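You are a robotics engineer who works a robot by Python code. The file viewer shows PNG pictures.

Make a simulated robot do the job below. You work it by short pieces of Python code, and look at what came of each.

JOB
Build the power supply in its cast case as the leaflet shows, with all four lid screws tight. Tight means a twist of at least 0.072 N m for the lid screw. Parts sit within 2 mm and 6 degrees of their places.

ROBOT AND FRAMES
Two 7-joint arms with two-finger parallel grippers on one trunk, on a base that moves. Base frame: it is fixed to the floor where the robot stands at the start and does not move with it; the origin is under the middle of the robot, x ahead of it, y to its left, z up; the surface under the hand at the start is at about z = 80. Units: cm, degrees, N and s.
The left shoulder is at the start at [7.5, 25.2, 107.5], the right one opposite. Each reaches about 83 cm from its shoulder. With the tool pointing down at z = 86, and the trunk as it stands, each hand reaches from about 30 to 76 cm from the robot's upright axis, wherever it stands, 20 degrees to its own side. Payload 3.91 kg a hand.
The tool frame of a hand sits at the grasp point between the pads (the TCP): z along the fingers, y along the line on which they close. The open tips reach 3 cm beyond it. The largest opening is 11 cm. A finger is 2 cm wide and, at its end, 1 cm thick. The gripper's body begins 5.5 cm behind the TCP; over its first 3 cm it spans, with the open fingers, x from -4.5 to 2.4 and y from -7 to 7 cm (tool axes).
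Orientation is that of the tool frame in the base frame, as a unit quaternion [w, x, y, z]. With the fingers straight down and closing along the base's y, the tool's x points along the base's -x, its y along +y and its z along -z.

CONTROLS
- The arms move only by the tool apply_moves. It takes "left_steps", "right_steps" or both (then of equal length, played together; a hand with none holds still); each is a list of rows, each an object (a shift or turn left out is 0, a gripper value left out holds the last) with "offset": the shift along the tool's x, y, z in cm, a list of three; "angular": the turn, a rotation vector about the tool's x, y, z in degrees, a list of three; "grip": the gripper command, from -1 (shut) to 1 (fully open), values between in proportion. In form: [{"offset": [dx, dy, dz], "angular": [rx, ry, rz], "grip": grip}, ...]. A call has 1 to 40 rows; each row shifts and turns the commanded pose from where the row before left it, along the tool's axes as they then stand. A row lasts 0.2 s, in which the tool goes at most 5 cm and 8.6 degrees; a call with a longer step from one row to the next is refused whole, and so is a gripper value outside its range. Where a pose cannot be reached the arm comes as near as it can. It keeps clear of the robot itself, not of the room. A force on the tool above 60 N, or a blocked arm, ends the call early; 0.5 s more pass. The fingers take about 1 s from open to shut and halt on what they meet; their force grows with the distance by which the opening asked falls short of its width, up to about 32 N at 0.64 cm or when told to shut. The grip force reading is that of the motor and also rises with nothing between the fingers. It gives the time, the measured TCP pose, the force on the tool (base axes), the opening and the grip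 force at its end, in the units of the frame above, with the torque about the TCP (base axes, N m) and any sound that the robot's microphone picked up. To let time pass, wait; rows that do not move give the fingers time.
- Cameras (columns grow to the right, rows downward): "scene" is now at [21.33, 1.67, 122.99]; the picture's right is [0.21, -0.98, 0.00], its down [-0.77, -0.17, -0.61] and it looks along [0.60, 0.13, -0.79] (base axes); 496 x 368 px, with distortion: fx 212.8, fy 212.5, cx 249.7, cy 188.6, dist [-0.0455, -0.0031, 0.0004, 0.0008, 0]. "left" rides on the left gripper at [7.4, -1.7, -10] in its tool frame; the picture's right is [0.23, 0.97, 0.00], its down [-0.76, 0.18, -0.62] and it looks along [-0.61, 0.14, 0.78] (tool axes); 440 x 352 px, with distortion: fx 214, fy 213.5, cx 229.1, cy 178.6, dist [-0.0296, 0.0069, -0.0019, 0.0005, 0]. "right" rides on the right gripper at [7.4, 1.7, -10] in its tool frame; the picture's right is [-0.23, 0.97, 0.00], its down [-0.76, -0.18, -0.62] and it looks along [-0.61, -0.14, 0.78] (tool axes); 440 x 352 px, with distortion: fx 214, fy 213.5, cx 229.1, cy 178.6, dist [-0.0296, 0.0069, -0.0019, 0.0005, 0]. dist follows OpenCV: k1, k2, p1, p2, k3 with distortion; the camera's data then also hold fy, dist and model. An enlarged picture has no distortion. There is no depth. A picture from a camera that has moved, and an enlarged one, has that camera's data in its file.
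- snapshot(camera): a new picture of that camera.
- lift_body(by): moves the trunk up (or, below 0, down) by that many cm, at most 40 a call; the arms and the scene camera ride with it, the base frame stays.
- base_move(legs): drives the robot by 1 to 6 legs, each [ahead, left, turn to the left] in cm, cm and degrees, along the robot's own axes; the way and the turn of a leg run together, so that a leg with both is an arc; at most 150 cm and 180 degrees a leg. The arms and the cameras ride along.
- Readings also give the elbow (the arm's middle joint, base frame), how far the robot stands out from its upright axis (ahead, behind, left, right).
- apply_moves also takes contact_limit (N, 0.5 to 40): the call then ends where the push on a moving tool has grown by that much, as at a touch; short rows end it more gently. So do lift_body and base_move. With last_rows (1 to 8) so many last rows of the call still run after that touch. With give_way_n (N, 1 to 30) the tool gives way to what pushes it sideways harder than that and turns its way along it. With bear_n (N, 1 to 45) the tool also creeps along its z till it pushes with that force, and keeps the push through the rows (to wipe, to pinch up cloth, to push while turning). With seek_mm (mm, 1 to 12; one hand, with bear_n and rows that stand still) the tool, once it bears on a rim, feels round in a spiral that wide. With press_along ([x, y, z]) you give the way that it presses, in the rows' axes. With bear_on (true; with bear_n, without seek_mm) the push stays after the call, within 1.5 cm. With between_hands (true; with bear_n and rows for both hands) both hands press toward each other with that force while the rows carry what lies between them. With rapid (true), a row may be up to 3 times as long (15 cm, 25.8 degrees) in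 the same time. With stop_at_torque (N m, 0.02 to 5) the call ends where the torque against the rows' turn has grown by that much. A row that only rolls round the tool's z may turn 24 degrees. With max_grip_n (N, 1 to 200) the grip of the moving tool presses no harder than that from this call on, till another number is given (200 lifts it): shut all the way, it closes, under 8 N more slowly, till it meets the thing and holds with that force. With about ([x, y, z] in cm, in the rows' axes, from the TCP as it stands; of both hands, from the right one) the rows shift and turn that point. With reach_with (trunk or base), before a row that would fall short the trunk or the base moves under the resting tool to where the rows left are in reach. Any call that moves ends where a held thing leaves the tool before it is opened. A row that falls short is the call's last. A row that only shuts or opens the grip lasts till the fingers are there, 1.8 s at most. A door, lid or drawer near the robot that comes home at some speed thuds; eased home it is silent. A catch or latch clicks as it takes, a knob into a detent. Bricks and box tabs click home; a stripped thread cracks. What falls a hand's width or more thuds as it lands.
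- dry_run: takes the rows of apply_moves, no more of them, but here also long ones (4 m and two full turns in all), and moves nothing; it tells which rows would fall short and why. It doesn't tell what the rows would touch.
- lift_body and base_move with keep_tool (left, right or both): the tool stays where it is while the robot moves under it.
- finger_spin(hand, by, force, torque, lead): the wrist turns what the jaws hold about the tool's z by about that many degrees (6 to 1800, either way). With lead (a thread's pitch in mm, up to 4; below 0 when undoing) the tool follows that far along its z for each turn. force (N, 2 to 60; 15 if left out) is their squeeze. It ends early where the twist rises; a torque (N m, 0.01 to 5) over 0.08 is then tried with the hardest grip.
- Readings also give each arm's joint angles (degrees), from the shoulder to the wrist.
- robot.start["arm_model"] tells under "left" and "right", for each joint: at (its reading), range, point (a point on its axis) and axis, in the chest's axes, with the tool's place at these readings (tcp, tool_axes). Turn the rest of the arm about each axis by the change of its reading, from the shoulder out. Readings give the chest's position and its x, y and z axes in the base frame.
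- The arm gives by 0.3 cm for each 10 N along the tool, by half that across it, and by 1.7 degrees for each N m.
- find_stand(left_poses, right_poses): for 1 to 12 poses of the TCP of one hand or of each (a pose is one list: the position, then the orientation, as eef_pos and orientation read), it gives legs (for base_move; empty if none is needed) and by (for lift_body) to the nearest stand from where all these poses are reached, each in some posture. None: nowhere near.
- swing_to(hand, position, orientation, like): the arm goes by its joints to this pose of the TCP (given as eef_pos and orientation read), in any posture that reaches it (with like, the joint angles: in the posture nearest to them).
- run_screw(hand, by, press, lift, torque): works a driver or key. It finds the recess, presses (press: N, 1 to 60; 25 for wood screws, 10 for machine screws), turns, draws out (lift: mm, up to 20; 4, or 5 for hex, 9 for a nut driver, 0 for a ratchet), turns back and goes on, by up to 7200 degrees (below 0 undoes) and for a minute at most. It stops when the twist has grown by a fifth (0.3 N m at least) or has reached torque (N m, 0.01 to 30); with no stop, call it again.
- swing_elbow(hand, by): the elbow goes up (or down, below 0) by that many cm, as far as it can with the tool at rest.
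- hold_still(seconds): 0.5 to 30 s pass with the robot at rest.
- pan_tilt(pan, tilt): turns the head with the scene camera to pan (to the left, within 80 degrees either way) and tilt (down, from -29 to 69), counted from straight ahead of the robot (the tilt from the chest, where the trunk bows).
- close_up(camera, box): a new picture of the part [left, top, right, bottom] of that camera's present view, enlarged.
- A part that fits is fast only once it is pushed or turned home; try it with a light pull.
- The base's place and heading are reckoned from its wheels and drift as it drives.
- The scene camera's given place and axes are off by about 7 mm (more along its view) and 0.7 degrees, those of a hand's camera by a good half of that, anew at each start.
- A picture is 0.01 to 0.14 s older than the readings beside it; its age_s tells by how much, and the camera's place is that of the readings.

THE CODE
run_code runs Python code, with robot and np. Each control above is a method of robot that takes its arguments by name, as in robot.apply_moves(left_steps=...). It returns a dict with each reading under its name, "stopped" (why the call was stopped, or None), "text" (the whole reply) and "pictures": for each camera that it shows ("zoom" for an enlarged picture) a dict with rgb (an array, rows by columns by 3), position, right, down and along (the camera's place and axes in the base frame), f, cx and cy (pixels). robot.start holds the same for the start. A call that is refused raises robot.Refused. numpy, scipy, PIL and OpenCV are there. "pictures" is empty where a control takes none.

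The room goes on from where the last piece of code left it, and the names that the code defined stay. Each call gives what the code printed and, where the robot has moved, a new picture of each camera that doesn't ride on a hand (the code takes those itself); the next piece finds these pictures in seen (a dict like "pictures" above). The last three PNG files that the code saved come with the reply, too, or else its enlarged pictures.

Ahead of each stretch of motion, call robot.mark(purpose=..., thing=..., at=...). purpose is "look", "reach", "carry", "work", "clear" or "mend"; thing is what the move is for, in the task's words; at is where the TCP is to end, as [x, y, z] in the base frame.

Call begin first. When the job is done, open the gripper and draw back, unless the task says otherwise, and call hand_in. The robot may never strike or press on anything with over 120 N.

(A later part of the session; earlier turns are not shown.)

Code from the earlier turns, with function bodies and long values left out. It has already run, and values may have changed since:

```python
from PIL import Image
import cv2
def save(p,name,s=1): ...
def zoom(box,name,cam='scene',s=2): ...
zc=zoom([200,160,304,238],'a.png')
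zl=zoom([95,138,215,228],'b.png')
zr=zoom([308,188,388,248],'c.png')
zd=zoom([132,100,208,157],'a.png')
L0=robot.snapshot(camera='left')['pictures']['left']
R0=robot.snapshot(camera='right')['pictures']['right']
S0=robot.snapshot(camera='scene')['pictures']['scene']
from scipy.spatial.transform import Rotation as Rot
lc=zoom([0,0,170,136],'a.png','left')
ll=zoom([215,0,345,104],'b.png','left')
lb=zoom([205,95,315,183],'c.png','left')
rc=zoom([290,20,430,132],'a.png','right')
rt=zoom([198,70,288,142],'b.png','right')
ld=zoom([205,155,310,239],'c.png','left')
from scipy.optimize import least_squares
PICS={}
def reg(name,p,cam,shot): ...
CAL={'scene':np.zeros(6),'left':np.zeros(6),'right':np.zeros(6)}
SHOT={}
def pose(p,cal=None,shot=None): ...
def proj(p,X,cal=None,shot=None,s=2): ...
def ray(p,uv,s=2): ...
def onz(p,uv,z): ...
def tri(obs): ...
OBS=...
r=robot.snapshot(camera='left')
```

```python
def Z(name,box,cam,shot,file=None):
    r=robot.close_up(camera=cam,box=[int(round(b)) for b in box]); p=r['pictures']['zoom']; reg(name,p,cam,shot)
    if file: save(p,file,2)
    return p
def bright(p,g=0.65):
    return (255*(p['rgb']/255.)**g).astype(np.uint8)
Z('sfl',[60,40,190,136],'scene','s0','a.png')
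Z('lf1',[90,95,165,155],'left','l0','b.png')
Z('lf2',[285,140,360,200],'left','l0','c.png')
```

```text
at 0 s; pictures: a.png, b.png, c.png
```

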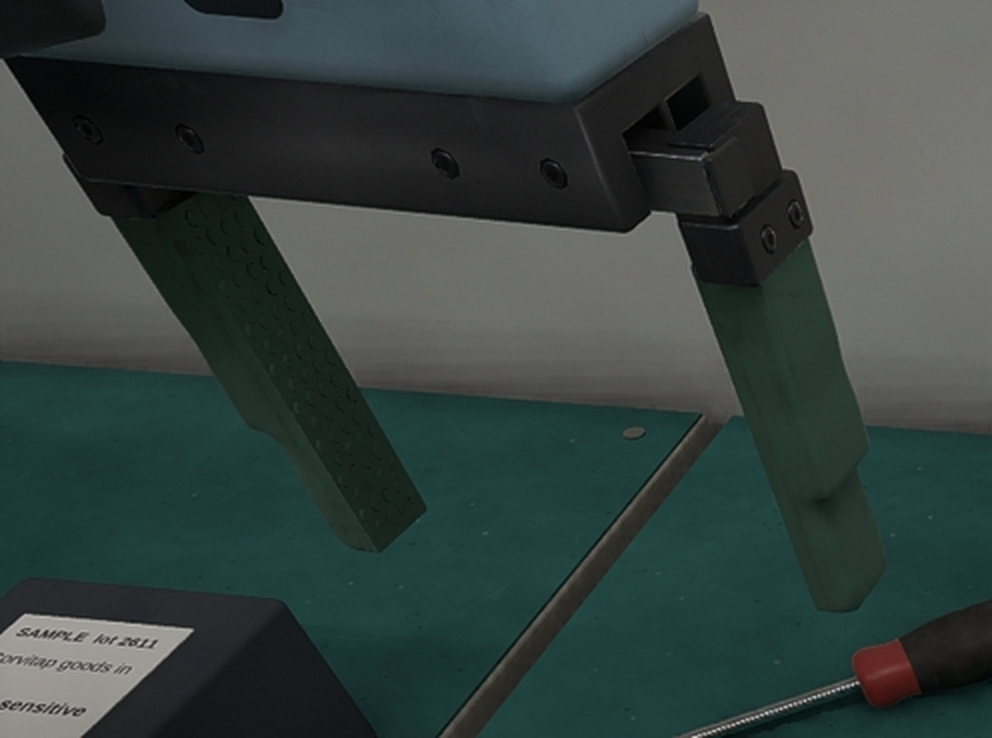

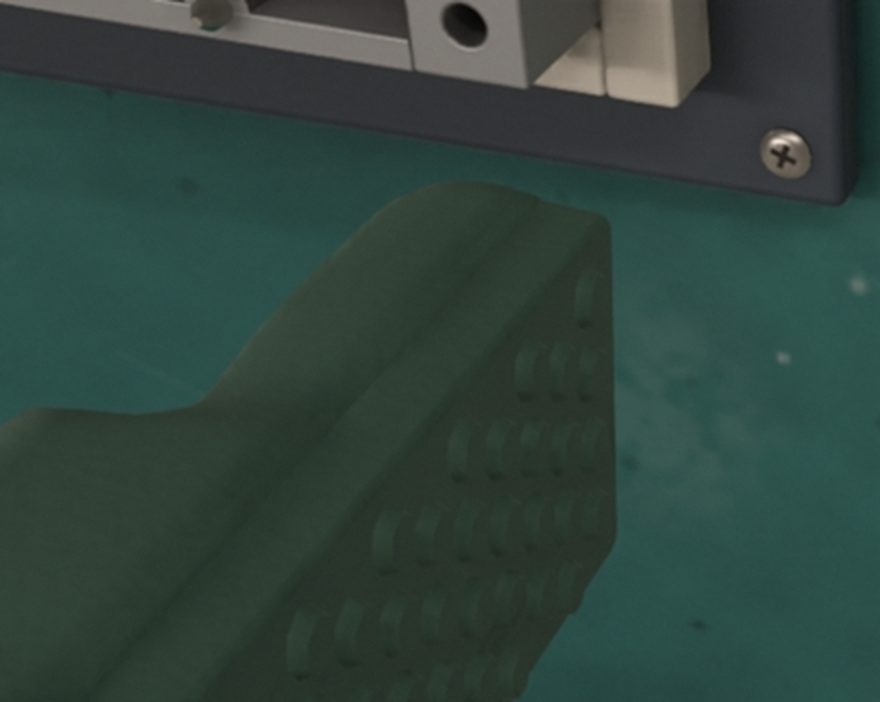

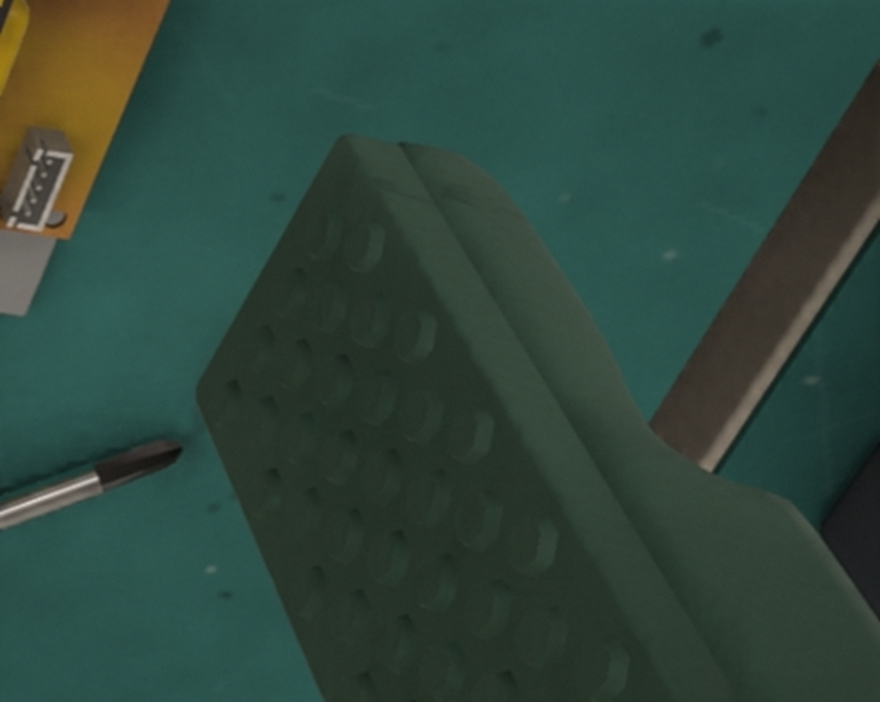

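```python
Z('sfr',[385,60,496,143],'scene','s0','a.png')
Z('rf1',[105,140,180,200],'right','r0','b.png')
Z('rf2',[290,100,365,160],'right','r0','c.png')
def q2R(q): return Rot.from_quat([q[1],q[2],q[3],q[0]]).as_matrix()
def R2q(R):
    x,y,z,w=Rot.from_matrix(R).as_quat(); return [w,x,y,z]
st=robot.start
for h,ps in (('left',['lf1','lf2','sfl']),('right',['rf1','rf2','sfr'])):
    P=np.array(st[h+'_eef_pos']);R=q2R(st[h+'_orientation'])
    for n in ps:
        print(n,[tuple(proj(PICS[n],P+R@np.array([x,y,3])).round()) for y in(-5.5,5.5) for x in (1,-1)])
```

```text
lf1 [(np.float64(694.0), np.float64(244.0)), (np.float64(695.0), np.float64(554.0)), (np.float64(2513.0), np.float64(632.0)), (np.float64(2379.0), np.float64(885.0))]
lf2 [(np.float64(-1576.0), np.float64(-285.0)), (np.float64(-1575.0), np.float64(28.0)), (np.float64(257.0), np.float64(107.0)), (np.float64(122.0), np.float64(361.0))]
sfl [(np.float64(830.0), np.float64(613.0)), (np.float64(868.0), np.float64(565.0)), (np.float64(399.0), np.float64(556.0)), (np.float64(450.0), np.float64(511.0))]
rf1 [(np.float64(526.0), np.float64(114.0)), (np.float64(663.0), np.float64(372.0)), (np.float64(2387.0), np.float64(-280.0)), (np.float64(2385.0), np.float64(38.0))]
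rf2 [(np.float64(-1621.0), np.float64(581.0)), (np.float64(-1484.0), np.float64(838.0)), (np.float64(236.0), np.float64(189.0)), (np.float64(234.0), np.float64(505.0))]
sfr [(np.float64(1490.0), np.float64(849.0)), (np.float64(1361.0), np.float64(731.0)), (np.float64(392.0), np.float64(711.0)), (np.float64(340.0), np.float64(610.0))]
at 0 s; pictures: a.png, b.png, c.png
```

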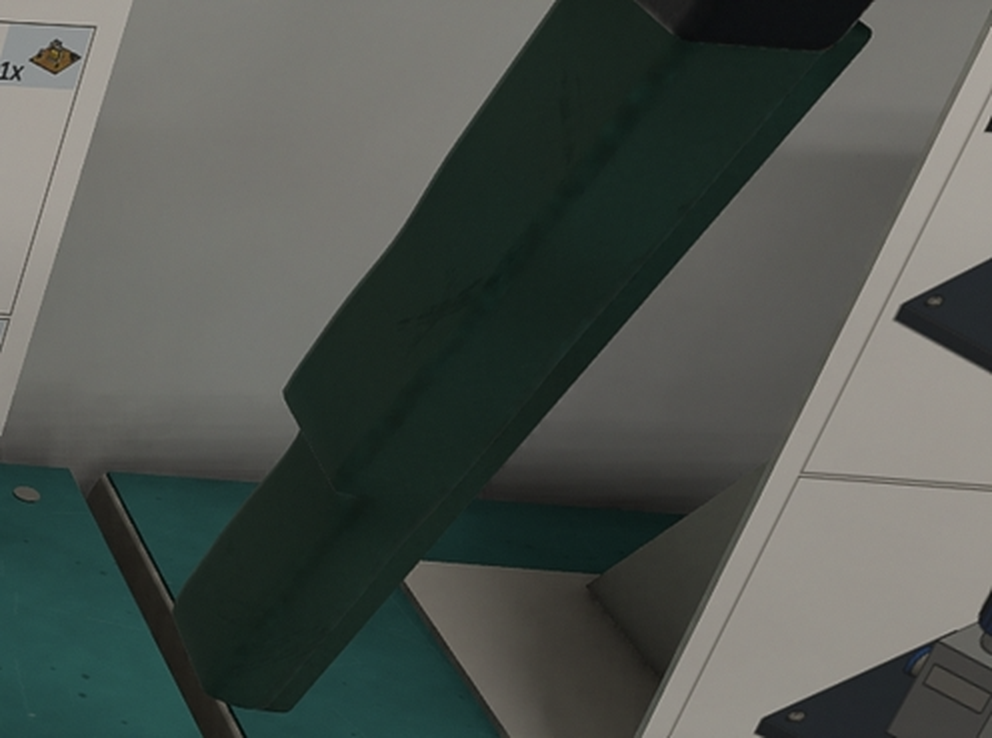

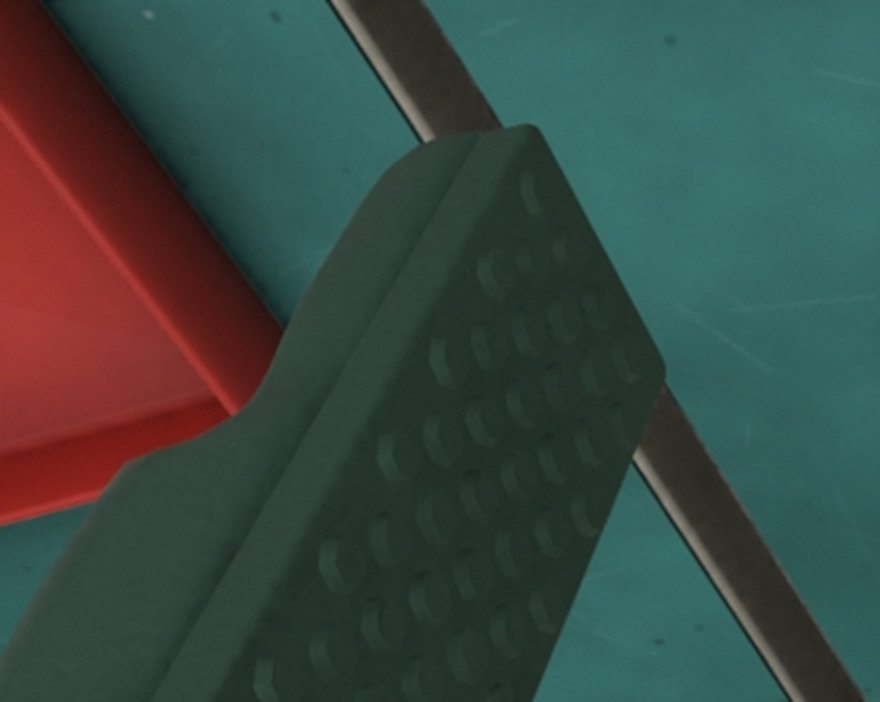

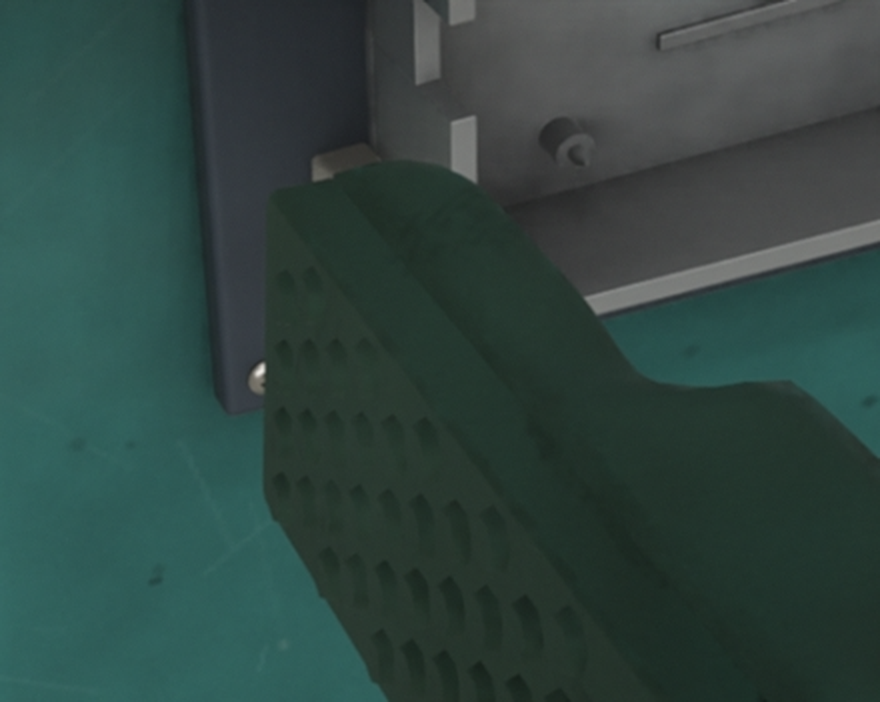

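```python
CAL={c:np.zeros(7) for c in ('scene','left','right')}
def pose(p,cal=None,shot=None):
    cal=CAL if cal is None else cal; shot=SHOT if shot is None else shot
    if 'R0' not in p:
        R=np.array([p['right'],p['down'],p['along']]).T
        u,_,vt=np.linalg.svd(R); p['R0']=u@vt
    R=p['R0']
    c=cal[p['cam']][:6]+shot.get(p['shot'],0)
    return np.array(p['position'])+R@c[:3], R@cv2.Rodrigues(np.radians(c[3:]))[0]
def proj(p,X,cal=None,shot=None,s=2,CR=None):
    if isinstance(p,str): p=PICS[p]
    cal=CAL if cal is None else cal
    C,R=CR or pose(p,cal,shot); x=(np.atleast_2d(X)-C)@R
    uv=x[:,:2]/x[:,2:]*p['f']*(1+cal[p['cam']][6])+[p['cx'],p['cy']]
    return ((uv+0.5)*s-0.5).squeeze()
def ray(p,uv,s=2):
    C,R=pose(p); u=(np.array(uv,float)+0.5)/s-0.5; f=p['f']*(1+CAL[p['cam']][6])
    d=R@np.array([(u[0]-p['cx'])/f,(u[1]-p['cy'])/f,1]); return C,d/np.linalg.norm(d)
MOUNT={}
for h,p,sg in (('left',L0,-1),('right',R0,1)):
    R=q2R(st[h+'_orientation']); Rc=np.array([p['right'],p['down'],p['along']]).T
    print(h,R.T@(p['position']-np.array(st[h+'_eef_pos'])),(R.T@Rc).T.round(4).tolist())
    a=np.array([-0.6059,-sg*0.1415,0.7829]); rr=np.array([-sg*0.227,0.974,0]); a/=np.linalg.norm(a); rr-=a*(a@rr); rr/=np.linalg.norm(rr)
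    MOUNT[h]=(np.array([7.35,sg*1.71,-10.1]),np.array([rr,np.cross(a,rr),a]).T)
def toolcam(h,cal=None):
    cal=CAL if cal is None else cal
    t,R=MOUNT[h]; c=cal[h]; return t+R@c[:3], R@cv2.Rodrigues(np.radians(c[3:6]))[0]
# pad corners: (picture, uv, sx, sy, opening)
FOBS=[('lf1',(611,212),1,-1,11),('lf1',(617,547),-1,-1,11),('lf2',(342,131),1,1,11),('lf2',(194,392),-1,1,11),
      ('rf1',(535,120),1,-1,11),('rf1',(668,372),-1,-1,11),('rf2',(270,189),1,1,11),('rf2',(262,498),-1,1,11)]
SFOBS=[('sfl',(380,553),1,1,11,np.array(st['left_eef_pos']),q2R(st['left_orientation'])),('sfl',(428,510),-1,1,11,np.array(st['left_eef_pos']),q2R(st['left_orientation'])),
       ('sfr',(292,713),1,1,11,np.array(st['right_eef_pos']),q2R(st['right_orientation']))]
LEVEL=[['hFL','hFR','hNL','hNR'],['fFL','fFR','fNL','fNR'],['lid1','lid2','lid3','lid4','lidp1','lidp2','lidL'],['b1','b2','b4'],['pad1','pad2','pad3','pad4'],['s1','s2','s3','s4'],['tr1','tr2','tr3']]
RECT=[['hFL','hFR','hNR','hNL'],['fFL','fFR','fNR','fNL'],['lid1','lid2','lid3','lid4'],['pad1','pad2','pad3','pad4']]
SAME=[(('hFL','hFR'),('lid1','lid2')),(('hFL','hNL'),('lid1','lid4'))]
PRI=[]  # (name, axis, value, sigma)
PT={}; FG=np.array([1.0,0.05,3.0]); SH_SIG=np.array([.06,.06,.06,.08,.08,.08])
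def BA(verbose=True,sig=1.5):
    global FG,COV
    names=list(OBS); cams=list(CAL); shots=sorted({PICS[n]['shot'] for o in OBS.values() for n in o})
    x0=np.concatenate([CAL[c] for c in cams]+[SHOT.get(s,np.zeros(6)) for s in shots]+[FG]+[PT[k] if k in PT else tri(OBS[k])[0] for k in names])
    def un(x):
        i=0;cal={c:x[7*j:7*j+7] for j,c in enumerate(cams)};i=21
        sh={s:x[i+6*j:i+6*j+6] for j,s in enumerate(shots)};i+=6*len(shots)
        fg=x[i:i+3];i+=3
        return cal,sh,fg,{k:x[i+3*j:i+3*j+3] for j,k in enumerate(names)}
    def res(x,rep=False):
        cal,sh,fg,P=un(x);r=[];cache={}
        def cr(p):
            if p['shot'] not in cache: cache[p['shot']]=pose(p,cal,sh)
            return cache[p['shot']]
        for k,o in OBS.items():
            for n,uv in o.items():
                p=PICS[n]; e=proj(p,P[k],cal,sh,CR=cr(p))-uv[:2]; r.append(e/(uv[2] if len(uv)>2 else sig))
                if rep and np.linalg.norm(e)>3: print('  res',k,n,e.round(1))
        tc={h:toolcam(h,cal) for h in MOUNT}
        for n,uv,sx,sy,w in FOBS:
            p=PICS[n]; e=proj(p,[sx*fg[0],sy*(w/2+fg[1]),fg[2]],cal,CR=tc[p['cam']])-uv; r.append(e/4)
            if rep: print('  fing',n,e.round(1),end='')
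        for n,uv,sx,sy,w,T,R in SFOBS:
            p=PICS[n]; X=T+R@[sx*fg[0],sy*(w/2+fg[1]),fg[2]]; e=(proj(p,X,cal,sh,CR=cr(p))-uv)/(2*p['f'])*((X-p['position'])@p['along']); r.append(e/0.15)
            if rep: print('  sf',n,e.round(2),end='')
        for c in cams: r.append(cal[c]/([.4,.4,.9,.45,.45,.45,.005] if c=='scene' else [.25,.25,.55,.28,.28,.28,.005]))
        for s in shots: r.append(sh[s]/SH_SIG)
        r.append((fg-[1,0.05,3])/[.05,.06,.08])
        for g in LEVEL:
            z=np.array([P[k][2] for k in g if k in P]); r.append((z-z.mean())/0.01)
        for a,b,c,d in RECT:
            r.append((P[a]+P[c]-P[b]-P[d])/0.01); r.append([(np.linalg.norm(P[a]-P[c])-np.linalg.norm(P[b]-P[d]))/0.01])
        for (a,b),(c,d) in SAME: r.append([(np.linalg.norm(P[a]-P[b])-np.linalg.norm(P[c]-P[d]))/0.01])
        for k,ax,v,s in PRI: r.append([(P[k][ax]-v)/s])
        return np.concatenate(r)
    sol=least_squares(res,x0,loss='soft_l1',f_scale=2.5)
    cal,sh,FG,P=un(sol.x); CAL.update(cal); SHOT.update(sh); PT.update(P)
    sd=un(np.sqrt(np.diag(np.linalg.pinv(sol.jac.T@sol.jac))))
    res(sol.x,True); print('\ncost',sol.cost,'FG',FG)
    for c in cams: print(c,CAL[c],sd[0][c])
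    if verbose:
        for s in shots: print(s,sh[s])
        for k in (names if verbose is True else verbose): print(k,P[k],sd[3][k])
BA()
```

```text
left [  7.35   -1.68  -10.243] [[0.2262, 0.9741, 0.0005], [-0.763, 0.1775, -0.6215], [-0.6056, 0.1401, 0.7834]]
right [  7.253   1.695 -10.015] [[-0.225, 0.9744, 0.0006], [-0.7639, -0.176, -0.6209], [-0.6049, -0.1401, 0.7839]]
  fing lf1 [0.3 1.2]  fing lf1 [-0.1 -3.6]  fing lf2 [ 1.1 -0.3]  fing lf2 [-1.3  2.9]  fing rf1 [-0.5  1.7]  fing rf1 [1.7 0.6]  fing rf2 [-2.7 -2. ]  fing rf2 [ 1.5 -0.5]  sf sfl [-0.    0.01]  sf sfl [ 0.02 -0.03]  sf sfr [-0.   -0.03]
cost 14.559914633550209 FG [0.983 0.086 2.985]
scene [ 0.254 -0.223 -0.759 -0.838  0.439  0.339  0.001] [0.137 0.136 0.184 0.174 0.156 0.12  0.004]
left [ 0.003 -0.14   0.925 -0.123 -0.062 -0.504  0.   ] [0.042 0.066 0.137 0.185 0.14  0.094 0.004]
right [-0.064 -0.025  0.11  -0.147 -0.068  0.03  -0.003] [0.048 0.068 0.147 0.184 0.153 0.092 0.004]
l0 [-0.003 -0.012  0.013 -0.005 -0.003 -0.07 ]
r0 [ 0.008  0.014 -0.013 -0.013 -0.011  0.043]
s0 [ 0.006 -0.005 -0.003 -0.021  0.013  0.01 ]
hFL [53.847 12.442 85.056] [0.134 0.06  0.181]
hFR [54.67   0.439 85.055] [0.139 0.063 0.181]
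hNL [45.229 11.85  85.055] [0.111 0.058 0.18 ]
hNR [46.053 -0.152 85.054] [0.117 0.061 0.18 ]
fFL [56.36  15.331 80.972] [0.158 0.069 0.197]
fFR [57.545 -2.067 80.971] [0.163 0.07  0.198]
fNL [42.356 14.378 80.973] [0.114 0.064 0.197]
fNR [43.541 -3.022 80.971] [0.122 0.067 0.197]
lid1 [40.798 25.63  81.851] [0.109 0.081 0.183]
lid2 [39.981 37.635 81.852] [0.111 0.111 0.183]
lid3 [48.599 38.222 81.852] [0.129 0.115 0.183]
lid4 [49.416 26.216 81.851] [0.129 0.084 0.183]
lidp1 [40.286 28.608 81.852] [0.109 0.088 0.183]
lidp2 [49.029 36.443 81.852] [0.132 0.116 0.183]
lidL [46.533 34.459 81.851] [0.124 0.108 0.183]
b1 [53.533 33.224 81.611] [0.15  0.115 0.213]
b2 [53.064 40.231 81.611] [0.152 0.145 0.213]
b4 [60.775 33.713 81.612] [0.183 0.123 0.213]
pad1 [54.893 25.939 82.048] [0.148 0.088 0.2  ]
pad2 [54.543 30.902 82.049] [0.147 0.104 0.2  ]
pad3 [58.527 31.183 82.049] [0.163 0.106 0.2  ]
pad4 [58.877 26.221 82.048] [0.164 0.091 0.2  ]
s1 [ 46.656 -11.647  81.607] [0.133 0.078 0.208]
s2 [ 46.858 -14.648  81.607] [0.136 0.085 0.208]
s3 [ 47.064 -17.651  81.606] [0.138 0.094 0.208]
s4 [ 47.262 -20.651  81.607] [0.141 0.104 0.208]
led [ 52.016 -20.205  82.015] [0.17  0.112 0.245]
tr1 [53.543 -9.108 80.086] [0.159 0.078 0.216]
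tr2 [44.396 -9.704 80.085] [0.131 0.075 0.216]
tr3 [ 45.338 -22.825  80.085] [0.142 0.113 0.216]
tip [65.125 45.653 80.356] [0.27  0.24  0.304]
dhole [76.54  30.37  83.039] [0.294 0.137 0.257]
at 0 s; pictures: none, as the robot has not moved
```

```python
FULL={'scene':S0,'left':L0,'right':R0}
def boxat(cam,X,wcm,full=None):
    p=dict(full or FULL[cam]); p['cam']=cam; p['shot']='none'; p.pop('R0',None)
    C,R=pose(p); x=(np.array(X,float)-C)@R
    K=np.array([[p['f'],0,p['cx']],[0,p['fy'],p['cy']],[0,0,1]])
    uv=cv2.projectPoints(x.reshape(1,1,3),np.zeros(3),np.zeros(3),K,np.array(p['dist']))[0].ravel()
    H,W=p['rgb'].shape[:2]; w=min(W,max(W/6.2,wcm*p['f']/x[2])); h=w*H/W
    l=np.clip(uv[0]-w/2,0,W-w); t=np.clip(uv[1]-h/2,0,H-h)
    return [l,t,l+w,t+h]
def show(n,file,g=0.75,pts=None,lines=None):
    p=PICS[n]; im=cv2.resize(bright(p,g),None,fx=2,fy=2,interpolation=cv2.INTER_CUBIC)
    if pts is not None:
        for X in pts:
            u=proj(p,X); cv2.drawMarker(im,(int(round(u[0])),int(round(u[1]))),(0,255,255),cv2.MARKER_CROSS,9,1)
    if lines is not None:
        for L in lines: cv2.polylines(im,[np.round(proj(p,np.array(L))*16).astype(np.int32)],False,(255,255,0),1,cv2.LINE_AA,4)
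    Image.fromarray(im).save(file)
def ZA(name,cam,shot,X,wcm,file=None,**k):
    p=Z(name,boxat(cam,X,wcm),cam,shot)
    if file: show(name,file,**k)
    return p
ZA('lc2','left','l0',[50,6,82],13,'a.png')
ZA('zb','scene','s0',[57,36,82.5],11,'b.png')
ZA('lb2','left','l0',[57,37,82.5],11,'c.png')
```

```text
at 0 s; pictures: a.png, b.png, c.png
```

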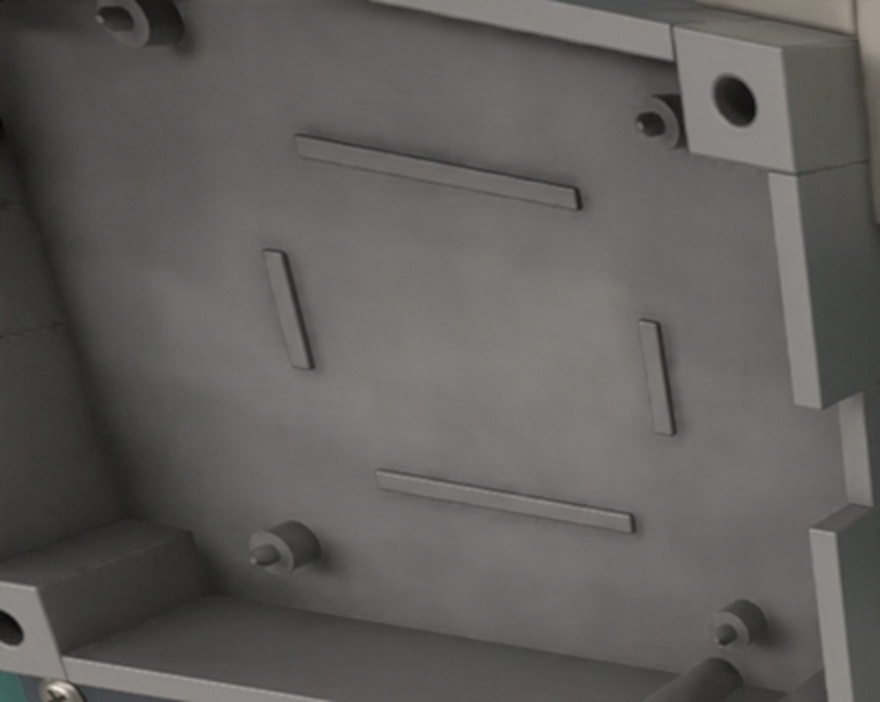

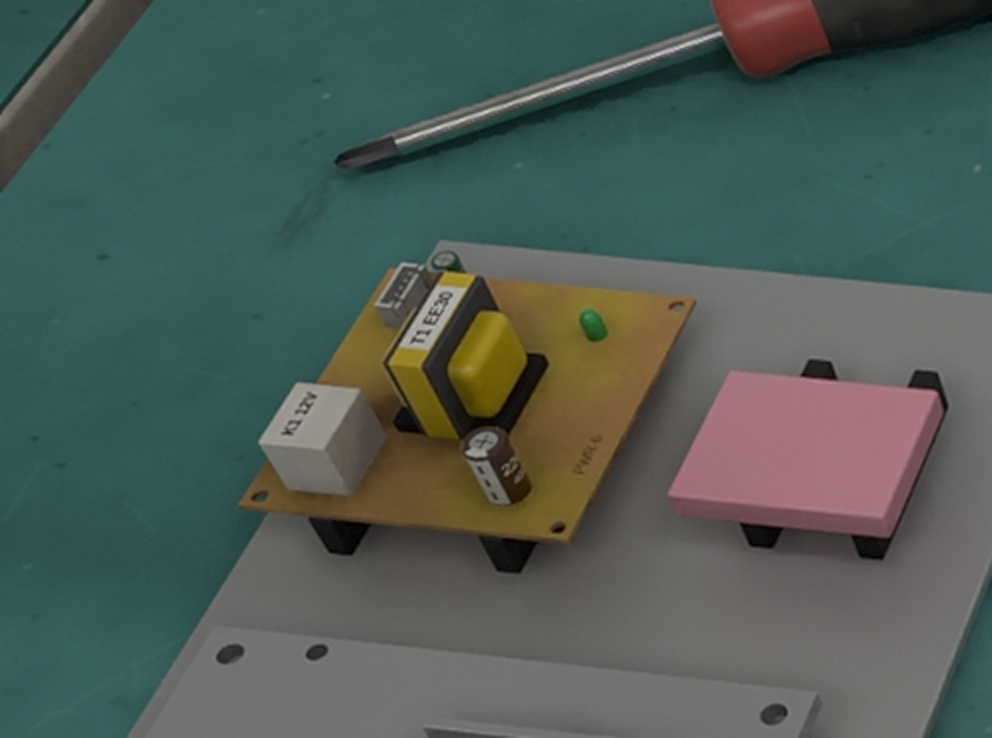

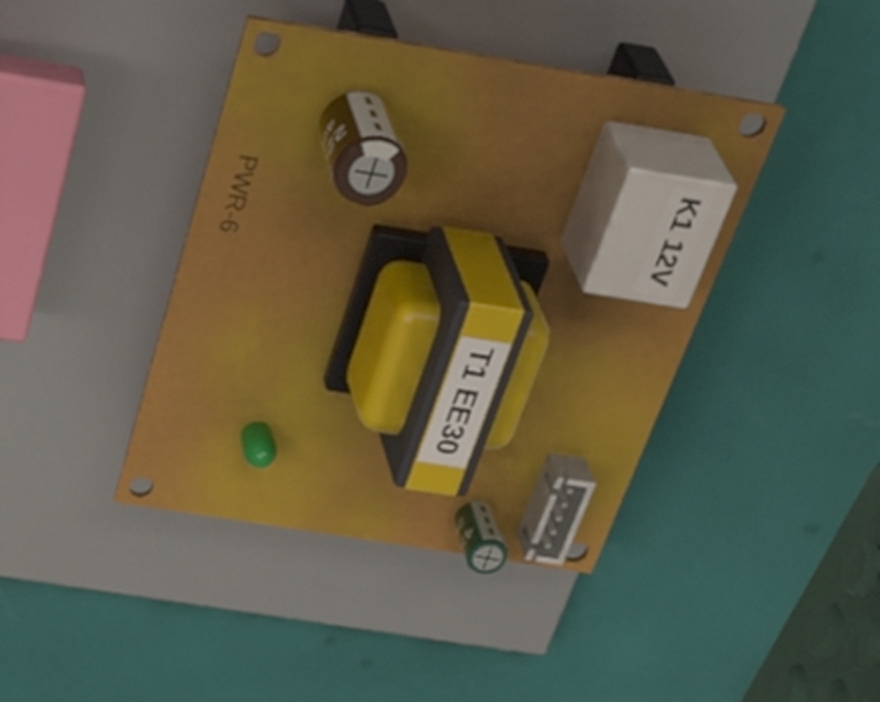

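```python
def Rz(a): return Rot.from_euler('z',a,degrees=True).as_matrix()
def caseframe():
    global CO,CY
    CO=np.mean([PT[k] for k in ('hFL','hFR','hNL','hNR')],0); CO[2]=0
    d=PT['hFL']+PT['hNL']-PT['hFR']-PT['hNR']; CY=np.degrees(np.arctan2(-d[0],d[1])); return CO,CY
print(caseframe())
def toC(X): return Rz(-CY)@(np.array(X)-CO)
def frC(x): return CO+Rz(CY)@np.array(x,float)
def T(name,**o):
    X,e=tri(o); print(name,X,'case',toC(X),e); return X
T('ribF_L',zc=(449,273),lc2=(632,522),rc=(478,488))
T('ribF_R',zc=(597,288),lc2=(377,481),rc=(349,524))
T('ribN_L',lc2=(577,199),rc=(492,343))
T('ribN_R',lc2=(296,147),rc=(354,385))
T('ribL_F',zc=(411,315),lc2=(664,434),rc=(511,436))
T('ribL_N',zc=(402,363),lc2=(648,321),rc=(516,384))
T('ribR_F',zc=(622,339),lc2=(301,367),rc=(324,489))
T('ribR_N',zc=(617,388),lc2=(272,251),rc=(325,439))
T('pinFL',zc=(394,201),lc2=(719,642),rc=(549,525))
T('pinFR',zc=(667,229),lc2=(252,561),rc=(309,589))
T('soFL',zc=(394,219),lc2=(730,630),rc=(537,517))
T('soFR',zc=(665,248),lc2=(272,553),rc=(303,580))
for n,uv in dict(soNL=(658,123),soNR=(123,21)).items(): print(n,toC(onz('lc2',uv,81.95)))
T('lpF',zc=(421,96),lc=(558,501),rc=(574,597))
T('lpN',zc=(677,431),lc=(136,24),rc=(335,362))
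for n,uv in dict(a=(795,404),b=(822,408),c=(811,528),d=(836,532),e=(673,26),f=(781,47),g=(796,173),h=(690,152)).items(): print(n,toC(onz('lc2',uv,85.055)))
for n,uv in dict(a=(112,203),b=(129,205),c=(142,278),d=(158,280)).items(): print(n,toC(onz('lc',uv,85.055)))
T('slotL floor inner N',lc2=(838,403),rc=(685,366))
T('slotR floor inner F',lc=(202,269),rc=(233,543))
T('trafo N L',zb=(385,362),lb2=(532,310))
T('trafo N R',zb=(431,367),lb2=(458,301))
T('trafo F R',zb=(481,275),lb2=(395,485))
T('trafo F L',zb=(438,272),lb2=(467,494))
T('cap',zb=(484,442),lb2=(371,174))
T('cap2',zb=(443,262),lb2=(486,556))
T('relay',zb=(261,440),lb2=(736,184))
T('relay2',zb=(361,388),lb2=(584,292))
T('padbot',zb=(885,536),lb=(126,160))
T('padbot',zb=(678,514),lb=(353,197))
```

```text
(array([49.95 ,  6.145,  0.   ]), np.float64(3.924954516222667))
ribF_L [52.059  8.275 81.386] case [ 2.25   1.981 81.386] [0.031, 0.013, 0.025]
ribF_R [52.335  4.335 81.44 ] case [ 2.256 -1.969 81.44 ] [0.02, 0.04, 0.056]
ribN_L [47.566  7.968 81.369] case [-2.254  1.982 81.369] [0.014, 0.014]
ribN_R [47.845  4.006 81.435] case [-2.246 -1.99  81.435] [0.021, 0.021]
ribL_F [50.538  8.961 81.441] case [ 0.78   2.769 81.441] [0.027, 0.022, 0.023]
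ribL_N [48.972  8.854 81.431] case [-0.79   2.769 81.431] [0.037, 0.017, 0.037]
ribR_F [50.927  3.439 81.384] case [ 0.789 -2.767 81.384] [0.017, 0.014, 0.004]
ribR_N [49.355  3.33  81.387] case [-0.787 -2.768 81.387] [0.028, 0.016, 0.043]
pinFL [53.256 10.016 82.557] case [ 3.564  3.636 82.557] [0.031, 0.016, 0.018]
pinFR [53.732  2.772 82.574] case [ 3.543 -3.624 82.574] [0.039, 0.004, 0.036]
soFL [53.204  9.981 81.923] case [ 3.509  3.604 81.923] [0.035, 0.037, 0.01]
soFR [53.673  2.773 81.966] case [ 3.484 -3.619 81.966] [0.043, 0.075, 0.037]
soNL [-3.491  3.607 81.95 ]
soNR [-3.453 -3.693 81.95 ]
lpF [54.365  9.435 85.559] case [ 4.63   2.98  85.559] [0.039, 0.017, 0.055]
lpN [45.64   1.593 85.616] case [-4.612 -4.246 85.616] [0.061, 0.011, 0.063]
a [-0.798  6.344 85.055]
b [-0.811  6.719 85.055]
c [ 0.834  6.367 85.055]
d [ 0.828  6.727 85.055]
e [-4.972  5.347 85.055]
f [-4.98   6.695 85.055]
g [-3.618  6.712 85.055]
h [-3.621  5.345 85.055]
a [-0.783 -6.736 85.055]
b [-0.809 -6.341 85.055]
c [ 0.827 -6.698 85.055]
d [ 0.807 -6.313 85.055]
slotL floor inner N [48.874 12.443 83.403] case [-0.642  6.357 83.403] [0.091, 0.091]
slotR floor inner F [51.143 -0.109 83.461] case [ 0.763 -6.321 83.461] [0.01, 0.01]
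trafo N L [55.421 37.37  84.056] case [ 7.595 30.777 84.056] [0.032, 0.032]
trafo N R [55.571 36.377 83.959] case [ 7.677 29.777 83.959] [0.026, 0.026]
trafo F R [58.442 36.57  84.103] case [10.554 29.772 84.103] [0.001, 0.001]
trafo F L [58.389 37.65  84.032] case [10.576 30.853 84.032] [0.012, 0.012]
cap [54.432 34.851 83.071] case [ 6.436 28.332 83.071] [0.002, 0.002]
cap2 [60.075 38.95  82.646] case [12.347 32.035 82.646] [0.03, 0.03]
relay [53.4   39.668 83.147] case [ 5.737 33.208 83.147] [0.043, 0.043]
relay2 [55.423 38.381 83.059] case [ 7.666 31.786 83.059] [0.017, 0.017]
padbot [54.844 25.963 81.555] case [ 6.239 19.437 81.555] [0.033, 0.033]
padbot [54.583 30.866 81.434] case [ 6.314 24.346 81.434] [0.008, 0.008]
at 0 s; pictures: none, as the robot has not moved
```

```python
from scipy.spatial.transform import Slerp
RD=np.diag([-1.,1,-1])
def down(yaw): return Rz(yaw)@RD
def gw(w): return float(np.clip(w/5.5-1,-1,1))
LAST=dict(st); LOG=[]
CMD={h:[np.array(st[h+'_eef_pos'],float),q2R(st[h+'_orientation'])] for h in('left','right')}
def meas(h,r=None):
    r=r or LAST; return np.array(r[h+'_eef_pos'],float),q2R(r[h+'_orientation'])
def camtcp(p,h):
    R=np.array([p['right'],p['down'],p['along']]).T; u,_,vt=np.linalg.svd(R); R=u@vt
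    Rt=R@MOUNT[h][1].T; return np.array(p['position'])-Rt@MOUNT[h][0],Rt
def ypr(R):
    yaw=np.degrees(np.arctan2(-R[0,1],R[1,1])); return np.array([yaw,np.degrees(R[0,2]),np.degrees(R[1,2])])
def plan(start,wps,v=4.0,w=7.5,rnd=3.0,nmin=2):
    P=[np.array(start[0],float)]+[np.array(a,float) for a,_ in wps]; Rs=[start[1]]+[b for _,b in wps]
    L=[max(np.linalg.norm(P[i+1]-P[i])/v,np.degrees(Rot.from_matrix(Rs[i].T@Rs[i+1]).magnitude())/w,1e-4) for i in range(len(wps))]
    S=np.concatenate([[0],np.cumsum(L)]); sl=Slerp(S,Rot.from_matrix(Rs)); P=np.array(P)
    lin=lambda s:np.array([np.interp(s,S,P[:,k]) for k in range(3)])
    def pos(s):
        for i in range(1,len(S)-1):
            d=min(rnd/v,L[i-1]*.5,L[i]*.5)
            if d>0 and abs(s-S[i])<d:
                t=(s-S[i]+d)/(2*d); return (1-t)**2*lin(S[i]-d)+2*t*(1-t)*P[i]+t*t*lin(S[i]+d)
        return lin(s)
    n=nmin
    while True:
        k=np.arange(n); sp=np.minimum(1,np.minimum((k+1)/3.,(n-k)/3.5))
        if sp.sum()>=S[-1]: break
        n+=1
    ss=np.minimum(np.cumsum(sp)/sp.sum()*S[-1],S[-1])
    return [(pos(s),sl(s).as_matrix()) for s in ss]
def torows(start,poses,grip=None,gat=0):
    p,R=start; rows=[]
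    for i,(q,Q) in enumerate(poses):
        d={'offset':(R.T@(q-p)).tolist(),'angular':np.degrees(Rot.from_matrix(R.T@Q).as_rotvec()).tolist()}
        if grip is not None and i>=gat: d['grip']=grip
        rows.append(d); p,R=q,Q
    return rows
def report(h,r):
    P,R=meas(h,r)
    print(h,'t',r['t'],'stopped',r['stopped'],'| pos',P,'ypr',ypr(R).round(2),'| cmd',CMD[h][0],ypr(CMD[h][1]).round(2),'\n   F',r[h+'_ft_force'],'T',r[h+'_torque'],'w',r[h+'_width'],'gf',r[h+'_finger_force'],'J',r[h+'_joint angles'])
    if h in r.get('pictures',{}):
        a,b=camtcp(r['pictures'][h],h); print('   camtcp',a,ypr(b).round(2))
    ex={k:v for k,v in r.items() if k not in st}
    if ex: print('   extra',ex)
def upd(r):
    global LAST; LAST=r; LOG.append({k:v for k,v in r.items() if k!='pictures'}); return r
def go(h,wps,grip=None,gat=0,v=4.0,w=7.5,rnd=3.0,nmin=2,dry=False,still=0,**kw):
    poses=plan(CMD[h],wps,v,w,rnd,nmin); rows=torows(CMD[h],poses,grip,gat)+[{'offset':[0,0,0]}]*still
    if dry:
        print(len(rows),robot.dry_run(**{h+'_steps':rows})['text']); return
    r=upd(robot.apply_moves(**{h+'_steps':rows},**kw))
    CMD[h]=[poses[-1][0].copy(),poses[-1][1].copy()]
    report(h,r)
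    if r['stopped']: CMD[h]=list(meas(h,r))
    return r
NS=[0]
def shot(cam):
    r=robot.snapshot(camera=cam); FULL[cam]=r['pictures'][cam]; NS[0]+=1; return cam[0]+str(NS[0])
padc=np.mean([PT['pad%d'%i] for i in (1,2,3,4)],0); print(padc)
tgt=[padc[0],padc[1],89.0]
go('left',[(tgt,down(4.0))],grip=gw(6.1),dry=True)
robot.mark(purpose='reach',thing='thermal pad',at=[padc[0],padc[1],84.7])
r=go('left',[(tgt,down(4.0))],grip=gw(6.1))
print(r['text']); print(r['pictures'].keys())
s=shot('left'); print(s,camtcp(FULL['left'],'left')[0],ypr(camtcp(FULL['left'],'left')[1]))
save(FULL['left'],'a.png',2)
ZA('p1','left',s,padc,10,'b.png')
ZA('p1b','left',s,[57,37,82.5],12,'c.png')
```

```text
[56.71  28.561 82.049]
8 every row is in reach
left t 2.1 stopped None | pos [56.84 28.36 89.09] ypr [ 4.13  0.12 -0.11] | cmd [56.71  28.561 89.   ] [ 4. -0.  0.] 
   F [-0.1, -0.2, -0.1] T [0.05, -0.02, 0.0] w 6.04 gf 0.0 J [118.9, 46.8, -85.2, 90.6, 88.3, -92.8, 47.8]
   extra {"left joints allow a turn about the tool's z of": [220.0, -120.0]}
t: 2.1
left_eef_pos: [56.84, 28.36, 89.09]
left_orientation: [0.001, -0.036, 0.999, -0.001]
left_ft_force: [-0.1, -0.2, -0.1]
left_torque: [0.05, -0.02, 0.0]
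left_width: 6.04
left_finger_force: 0.0
left_joint angles: [118.9, 46.8, -85.2, 90.6, 88.3, -92.8, 47.8]
left_elbow: [32.21, 47.29, 106.65]
right_eef_pos: [39.79, -16.91, 114.18]
right_orientation: [0.001, 0.001, 1.0, 0.0]
right_ft_force: [0.7, -0.7, 0.0]
right_torque: [-0.03, -0.01, 0.0]
right_width: 11.0
right_finger_force: 0.0
right_joint angles: [143.0, 37.6, -68.5, 108.8, 120.0, -115.2, 81.6]
right_elbow: [33.14, -43.52, 118.92]
left joints allow a turn about the tool's z of: [220.0, -120.0]
trunk travel left (down, up): [-33.8, 17.6]
robot x, y, heading: [-0.15, -0.18, 0.3]
stands out: [61.9, 30.9, 54.4, 50.5]
chest position: [5.82, 0.03, 108.5]
chest axes: [[0.8527, 0.0001, -0.5224], [0.0, 1.0, 0.0001], [0.5224, -0.0001, 0.8527]]
head pan, tilt: [12.1, 52.2]
dict_keys([])
l1 [56.768 28.497 89.056] [ 4.058  0.158 -0.11 ]
at 2 s; pictures: scene, a.png, b.png, c.png
```

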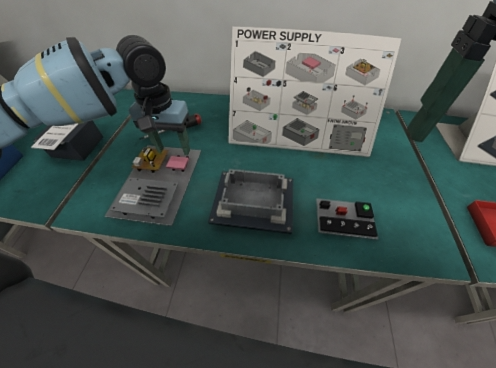

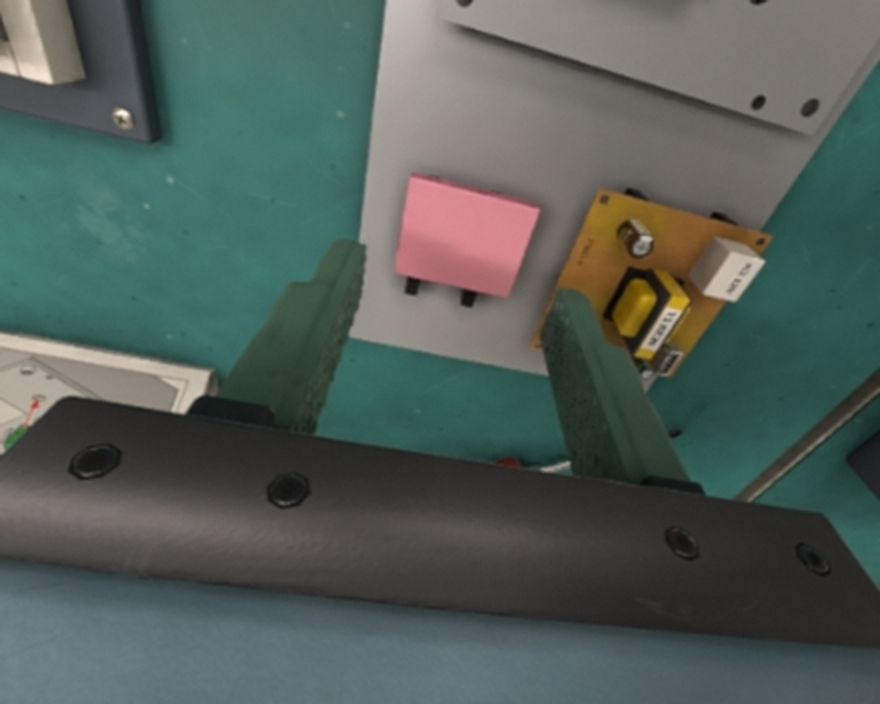

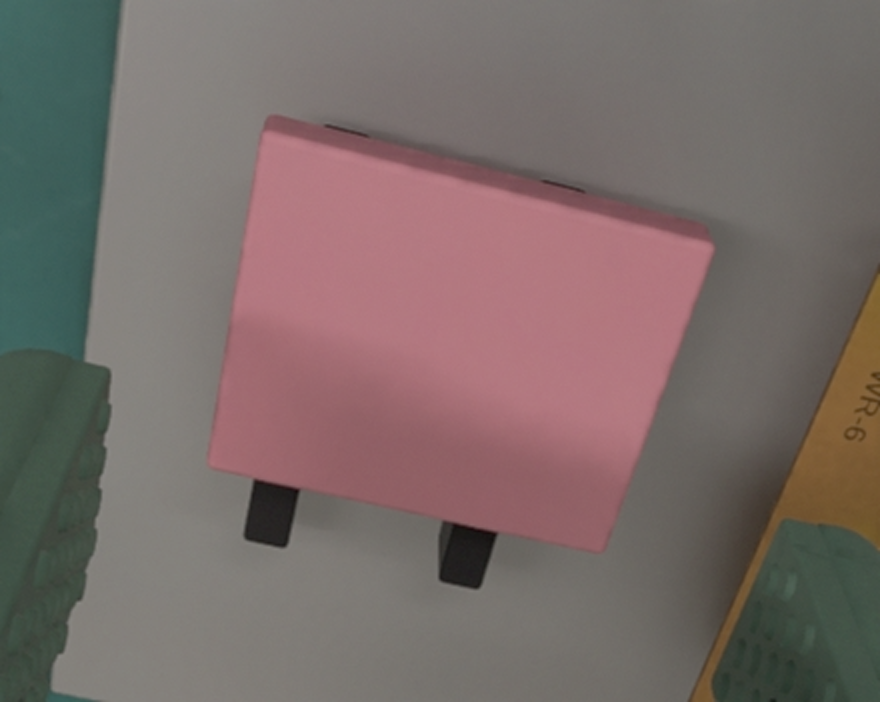

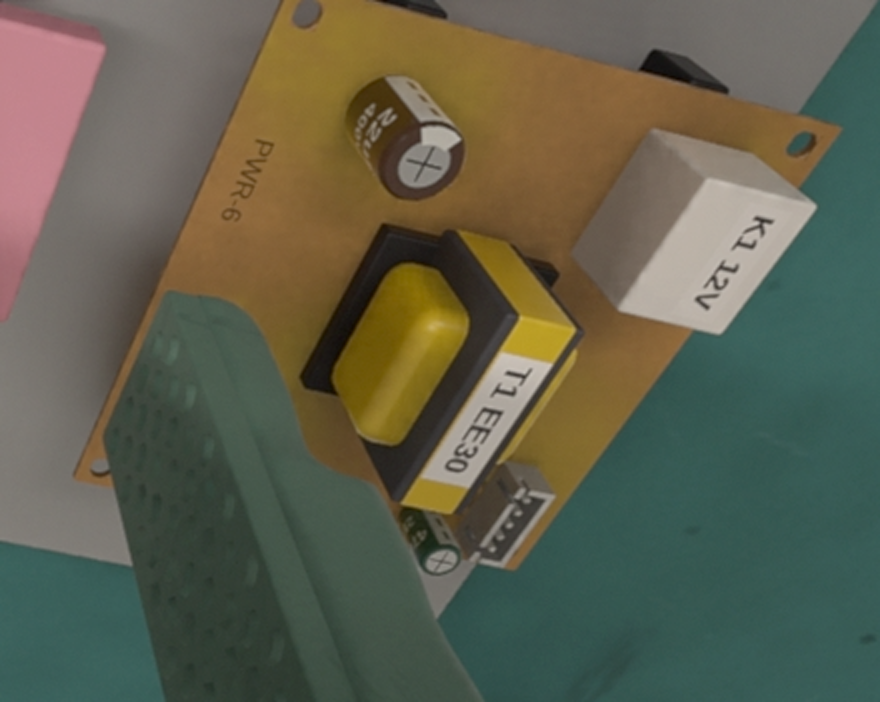

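```python
from scipy.ndimage import map_coordinates, gaussian_filter
def circ(n,X,r,span=0.45,it=3,sign=0):
    p=PICS[n]; im=gaussian_filter(p['rgb'].astype(float),(0.6,0.6,0)); X=np.array(X,float)
    th=np.linspace(0,2*np.pi,48,endpoint=False)
    for i in range(it):
        sp=span if i==0 else span*0.5
        rr=np.linspace(r*(1-sp),r*(1+sp),41)
        G=X+np.stack([np.outer(np.cos(th),rr),np.outer(np.sin(th),rr),np.zeros((48,41))],-1)
        uv=proj(p,G.reshape(-1,3),s=1)
        v=np.stack([map_coordinates(im[...,c],[uv[:,1],uv[:,0]],order=3,mode='nearest').reshape(48,41) for c in range(3)],-1)
        g=np.gradient(v,axis=1); g=np.linalg.norm(g,axis=2) if sign==0 else sign*g.sum(2)
        j=g.argmax(1); E=G[np.arange(48),j,:2]
        f=least_squares(lambda x:np.linalg.norm(E-x[:2],axis=1)-x[2],[X[0],X[1],r],loss='cauchy',f_scale=0.01)
        X[:2]=f.x[:2]; r=f.x[2]
    return tuple(proj(p,X).round(2)),X,round(r,3),round(float(np.median(abs(f.fun))),4)
def dark(n,X,r,search=0.4):
    p=PICS[n]; im=p['rgb'].astype(float).mean(2); st_=0.02; m=int((search+2*r)/st_); a=np.arange(-m,m+1)*st_
    G=np.array(X)+np.stack([*np.meshgrid(a,a,indexing='ij'),np.zeros((len(a),len(a)))],-1)
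    uv=proj(p,G.reshape(-1,3),s=1); v=map_coordinates(im,[uv[:,1],uv[:,0]],order=1,mode='nearest').reshape(len(a),len(a))
    k=int(1.6*r/st_); b=np.arange(-k,k+1)*st_; d=np.hypot(*np.meshgrid(b,b)); K=(d<r)/(d<r).sum()-((d>r)&(d<1.6*r))/((d>r)&(d<1.6*r)).sum()
    c=cv2.filter2D(v,-1,K); c[np.hypot(*np.meshgrid(a,a))>search]=1e9
    i,j=np.unravel_index(c.argmin(),c.shape); return G[i,j]
def addhole(k,cam,sh,r,w=5):
    n=k+'_'+sh; ZA(n,cam,sh,PT[k],w); uv,X,rr,e=circ(n,dark(n,PT[k],r),r,sign=1); print(n,uv,(X-PT[k])[:2],rr,e)
    if e<0.012 and abs(rr-r)<0.04: OBS[k][n]=uv
    else: print('  rejected')
    return n
for k,r_ in dict(hFL=.25,hFR=.25,hNL=.25,hNR=.25,lid1=.28,lid2=.28,lid3=.28,lid4=.28,lidp1=.22,lidp2=.22,lidL=.4).items():
    for n in OBS[k]:
        uv,X,rr,e=circ(n,onz(n,OBS[k][n],PT[k][2]),r_,sign=1); print(k,n,np.array(uv)-OBS[k][n],rr,e)
        if e<0.012: OBS[k][n]=uv
for k,r_ in dict(lid3=.28,lidp2=.22).items(): addhole(k,'left','l1',r_)
for k,uv in dict(pad1=(262,130),pad2=(715,243),pad3=(605,552),pad4=(208,467)).items(): OBS[k]['p1']=uv
OBS['b1'].update(p1b=(306,12),lb2=(266,43),zb=(558,527)); OBS['b2'].update(p1b=(802,143),lb2=(752,125),zb=(260,496)); OBS['b4'].update(lb2=(141,485),zb=(675,305))
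OBS['cap']=dict(zb=(484,442),lb2=(371,174),p1b=(423,165)); OBS['cap2']=dict(zb=(443,262),lb2=(486,556),p1b=(442,560))
OBS['trL1']=dict(lb=(4,482),zl=(881,110),p1=(50,692))
FOBS+= [('p1',(112,368),1,-1,6.1),('p1',(783,516),1,1,6.1),('p1b',(102,441),-1,1,6.1)]
ZA('p1c','left','l1',PT['fFL'],6,'a.png',pts=[PT['fFL']])
```

```text
hFL zc [0.23 1.15] 0.261 0.0033
hFL lc [-0.02  0.29] 0.254 0.0035
hFL rc [-0.36  0.08] 0.246 0.0043
hFR zc [0.46 0.85] 0.26 0.003
hFR lc [-0.06 -0.01] 0.256 0.0045
hNL zc [-0.21  0.21] 0.265 0.003
hNL lc [0.04 0.94] 0.265 0.0036
hNL rc [-0.54  0.88] 0.25 0.0029
hNR zc [-0.23  0.71] 0.264 0.0028
hNR lc [-1.03  0.76] 0.261 0.0029
hNR rc [0.05 0.43] 0.249 0.0025
lid1 zl [-0.26  0.17] 0.275 0.0031
lid1 ll [ 0.03 -0.25] 0.28 0.0031
lid2 zl [-0.01  0.22] 0.277 0.0057
lid2 ll [-0.46  0.14] 0.278 0.0029
lid3 zl [0.44 0.5 ] 0.273 0.0031
lid3 ll [ 0.3  -0.23] 0.276 0.0027
lid4 zl [ 0.11 -0.32] 0.278 0.0034
lid4 ll [ 0.45 -0.41] 0.275 0.0029
lidp1 zl [ 0.25 -0.14] 0.221 0.0026
lidp1 ll [0.15 0.44] 0.227 0.0002
lidp2 zl [0.42 0.17] 0.218 0.0041
lidp2 ll [ 0.54 -0.47] 0.218 0.0027
lidL zl [-0.39 -0.16] 0.413 0.0046
lidL ll [0.11 0.29] 0.414 0.0002
lid3_l1 (np.float64(467.35), np.float64(361.0)) [0.02  0.119] 0.286 0.0001
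lidp2_l1 (np.float64(450.08), np.float64(360.75)) [0.015 0.111] 0.231 0.0001
at 2 s; pictures: a.png
```

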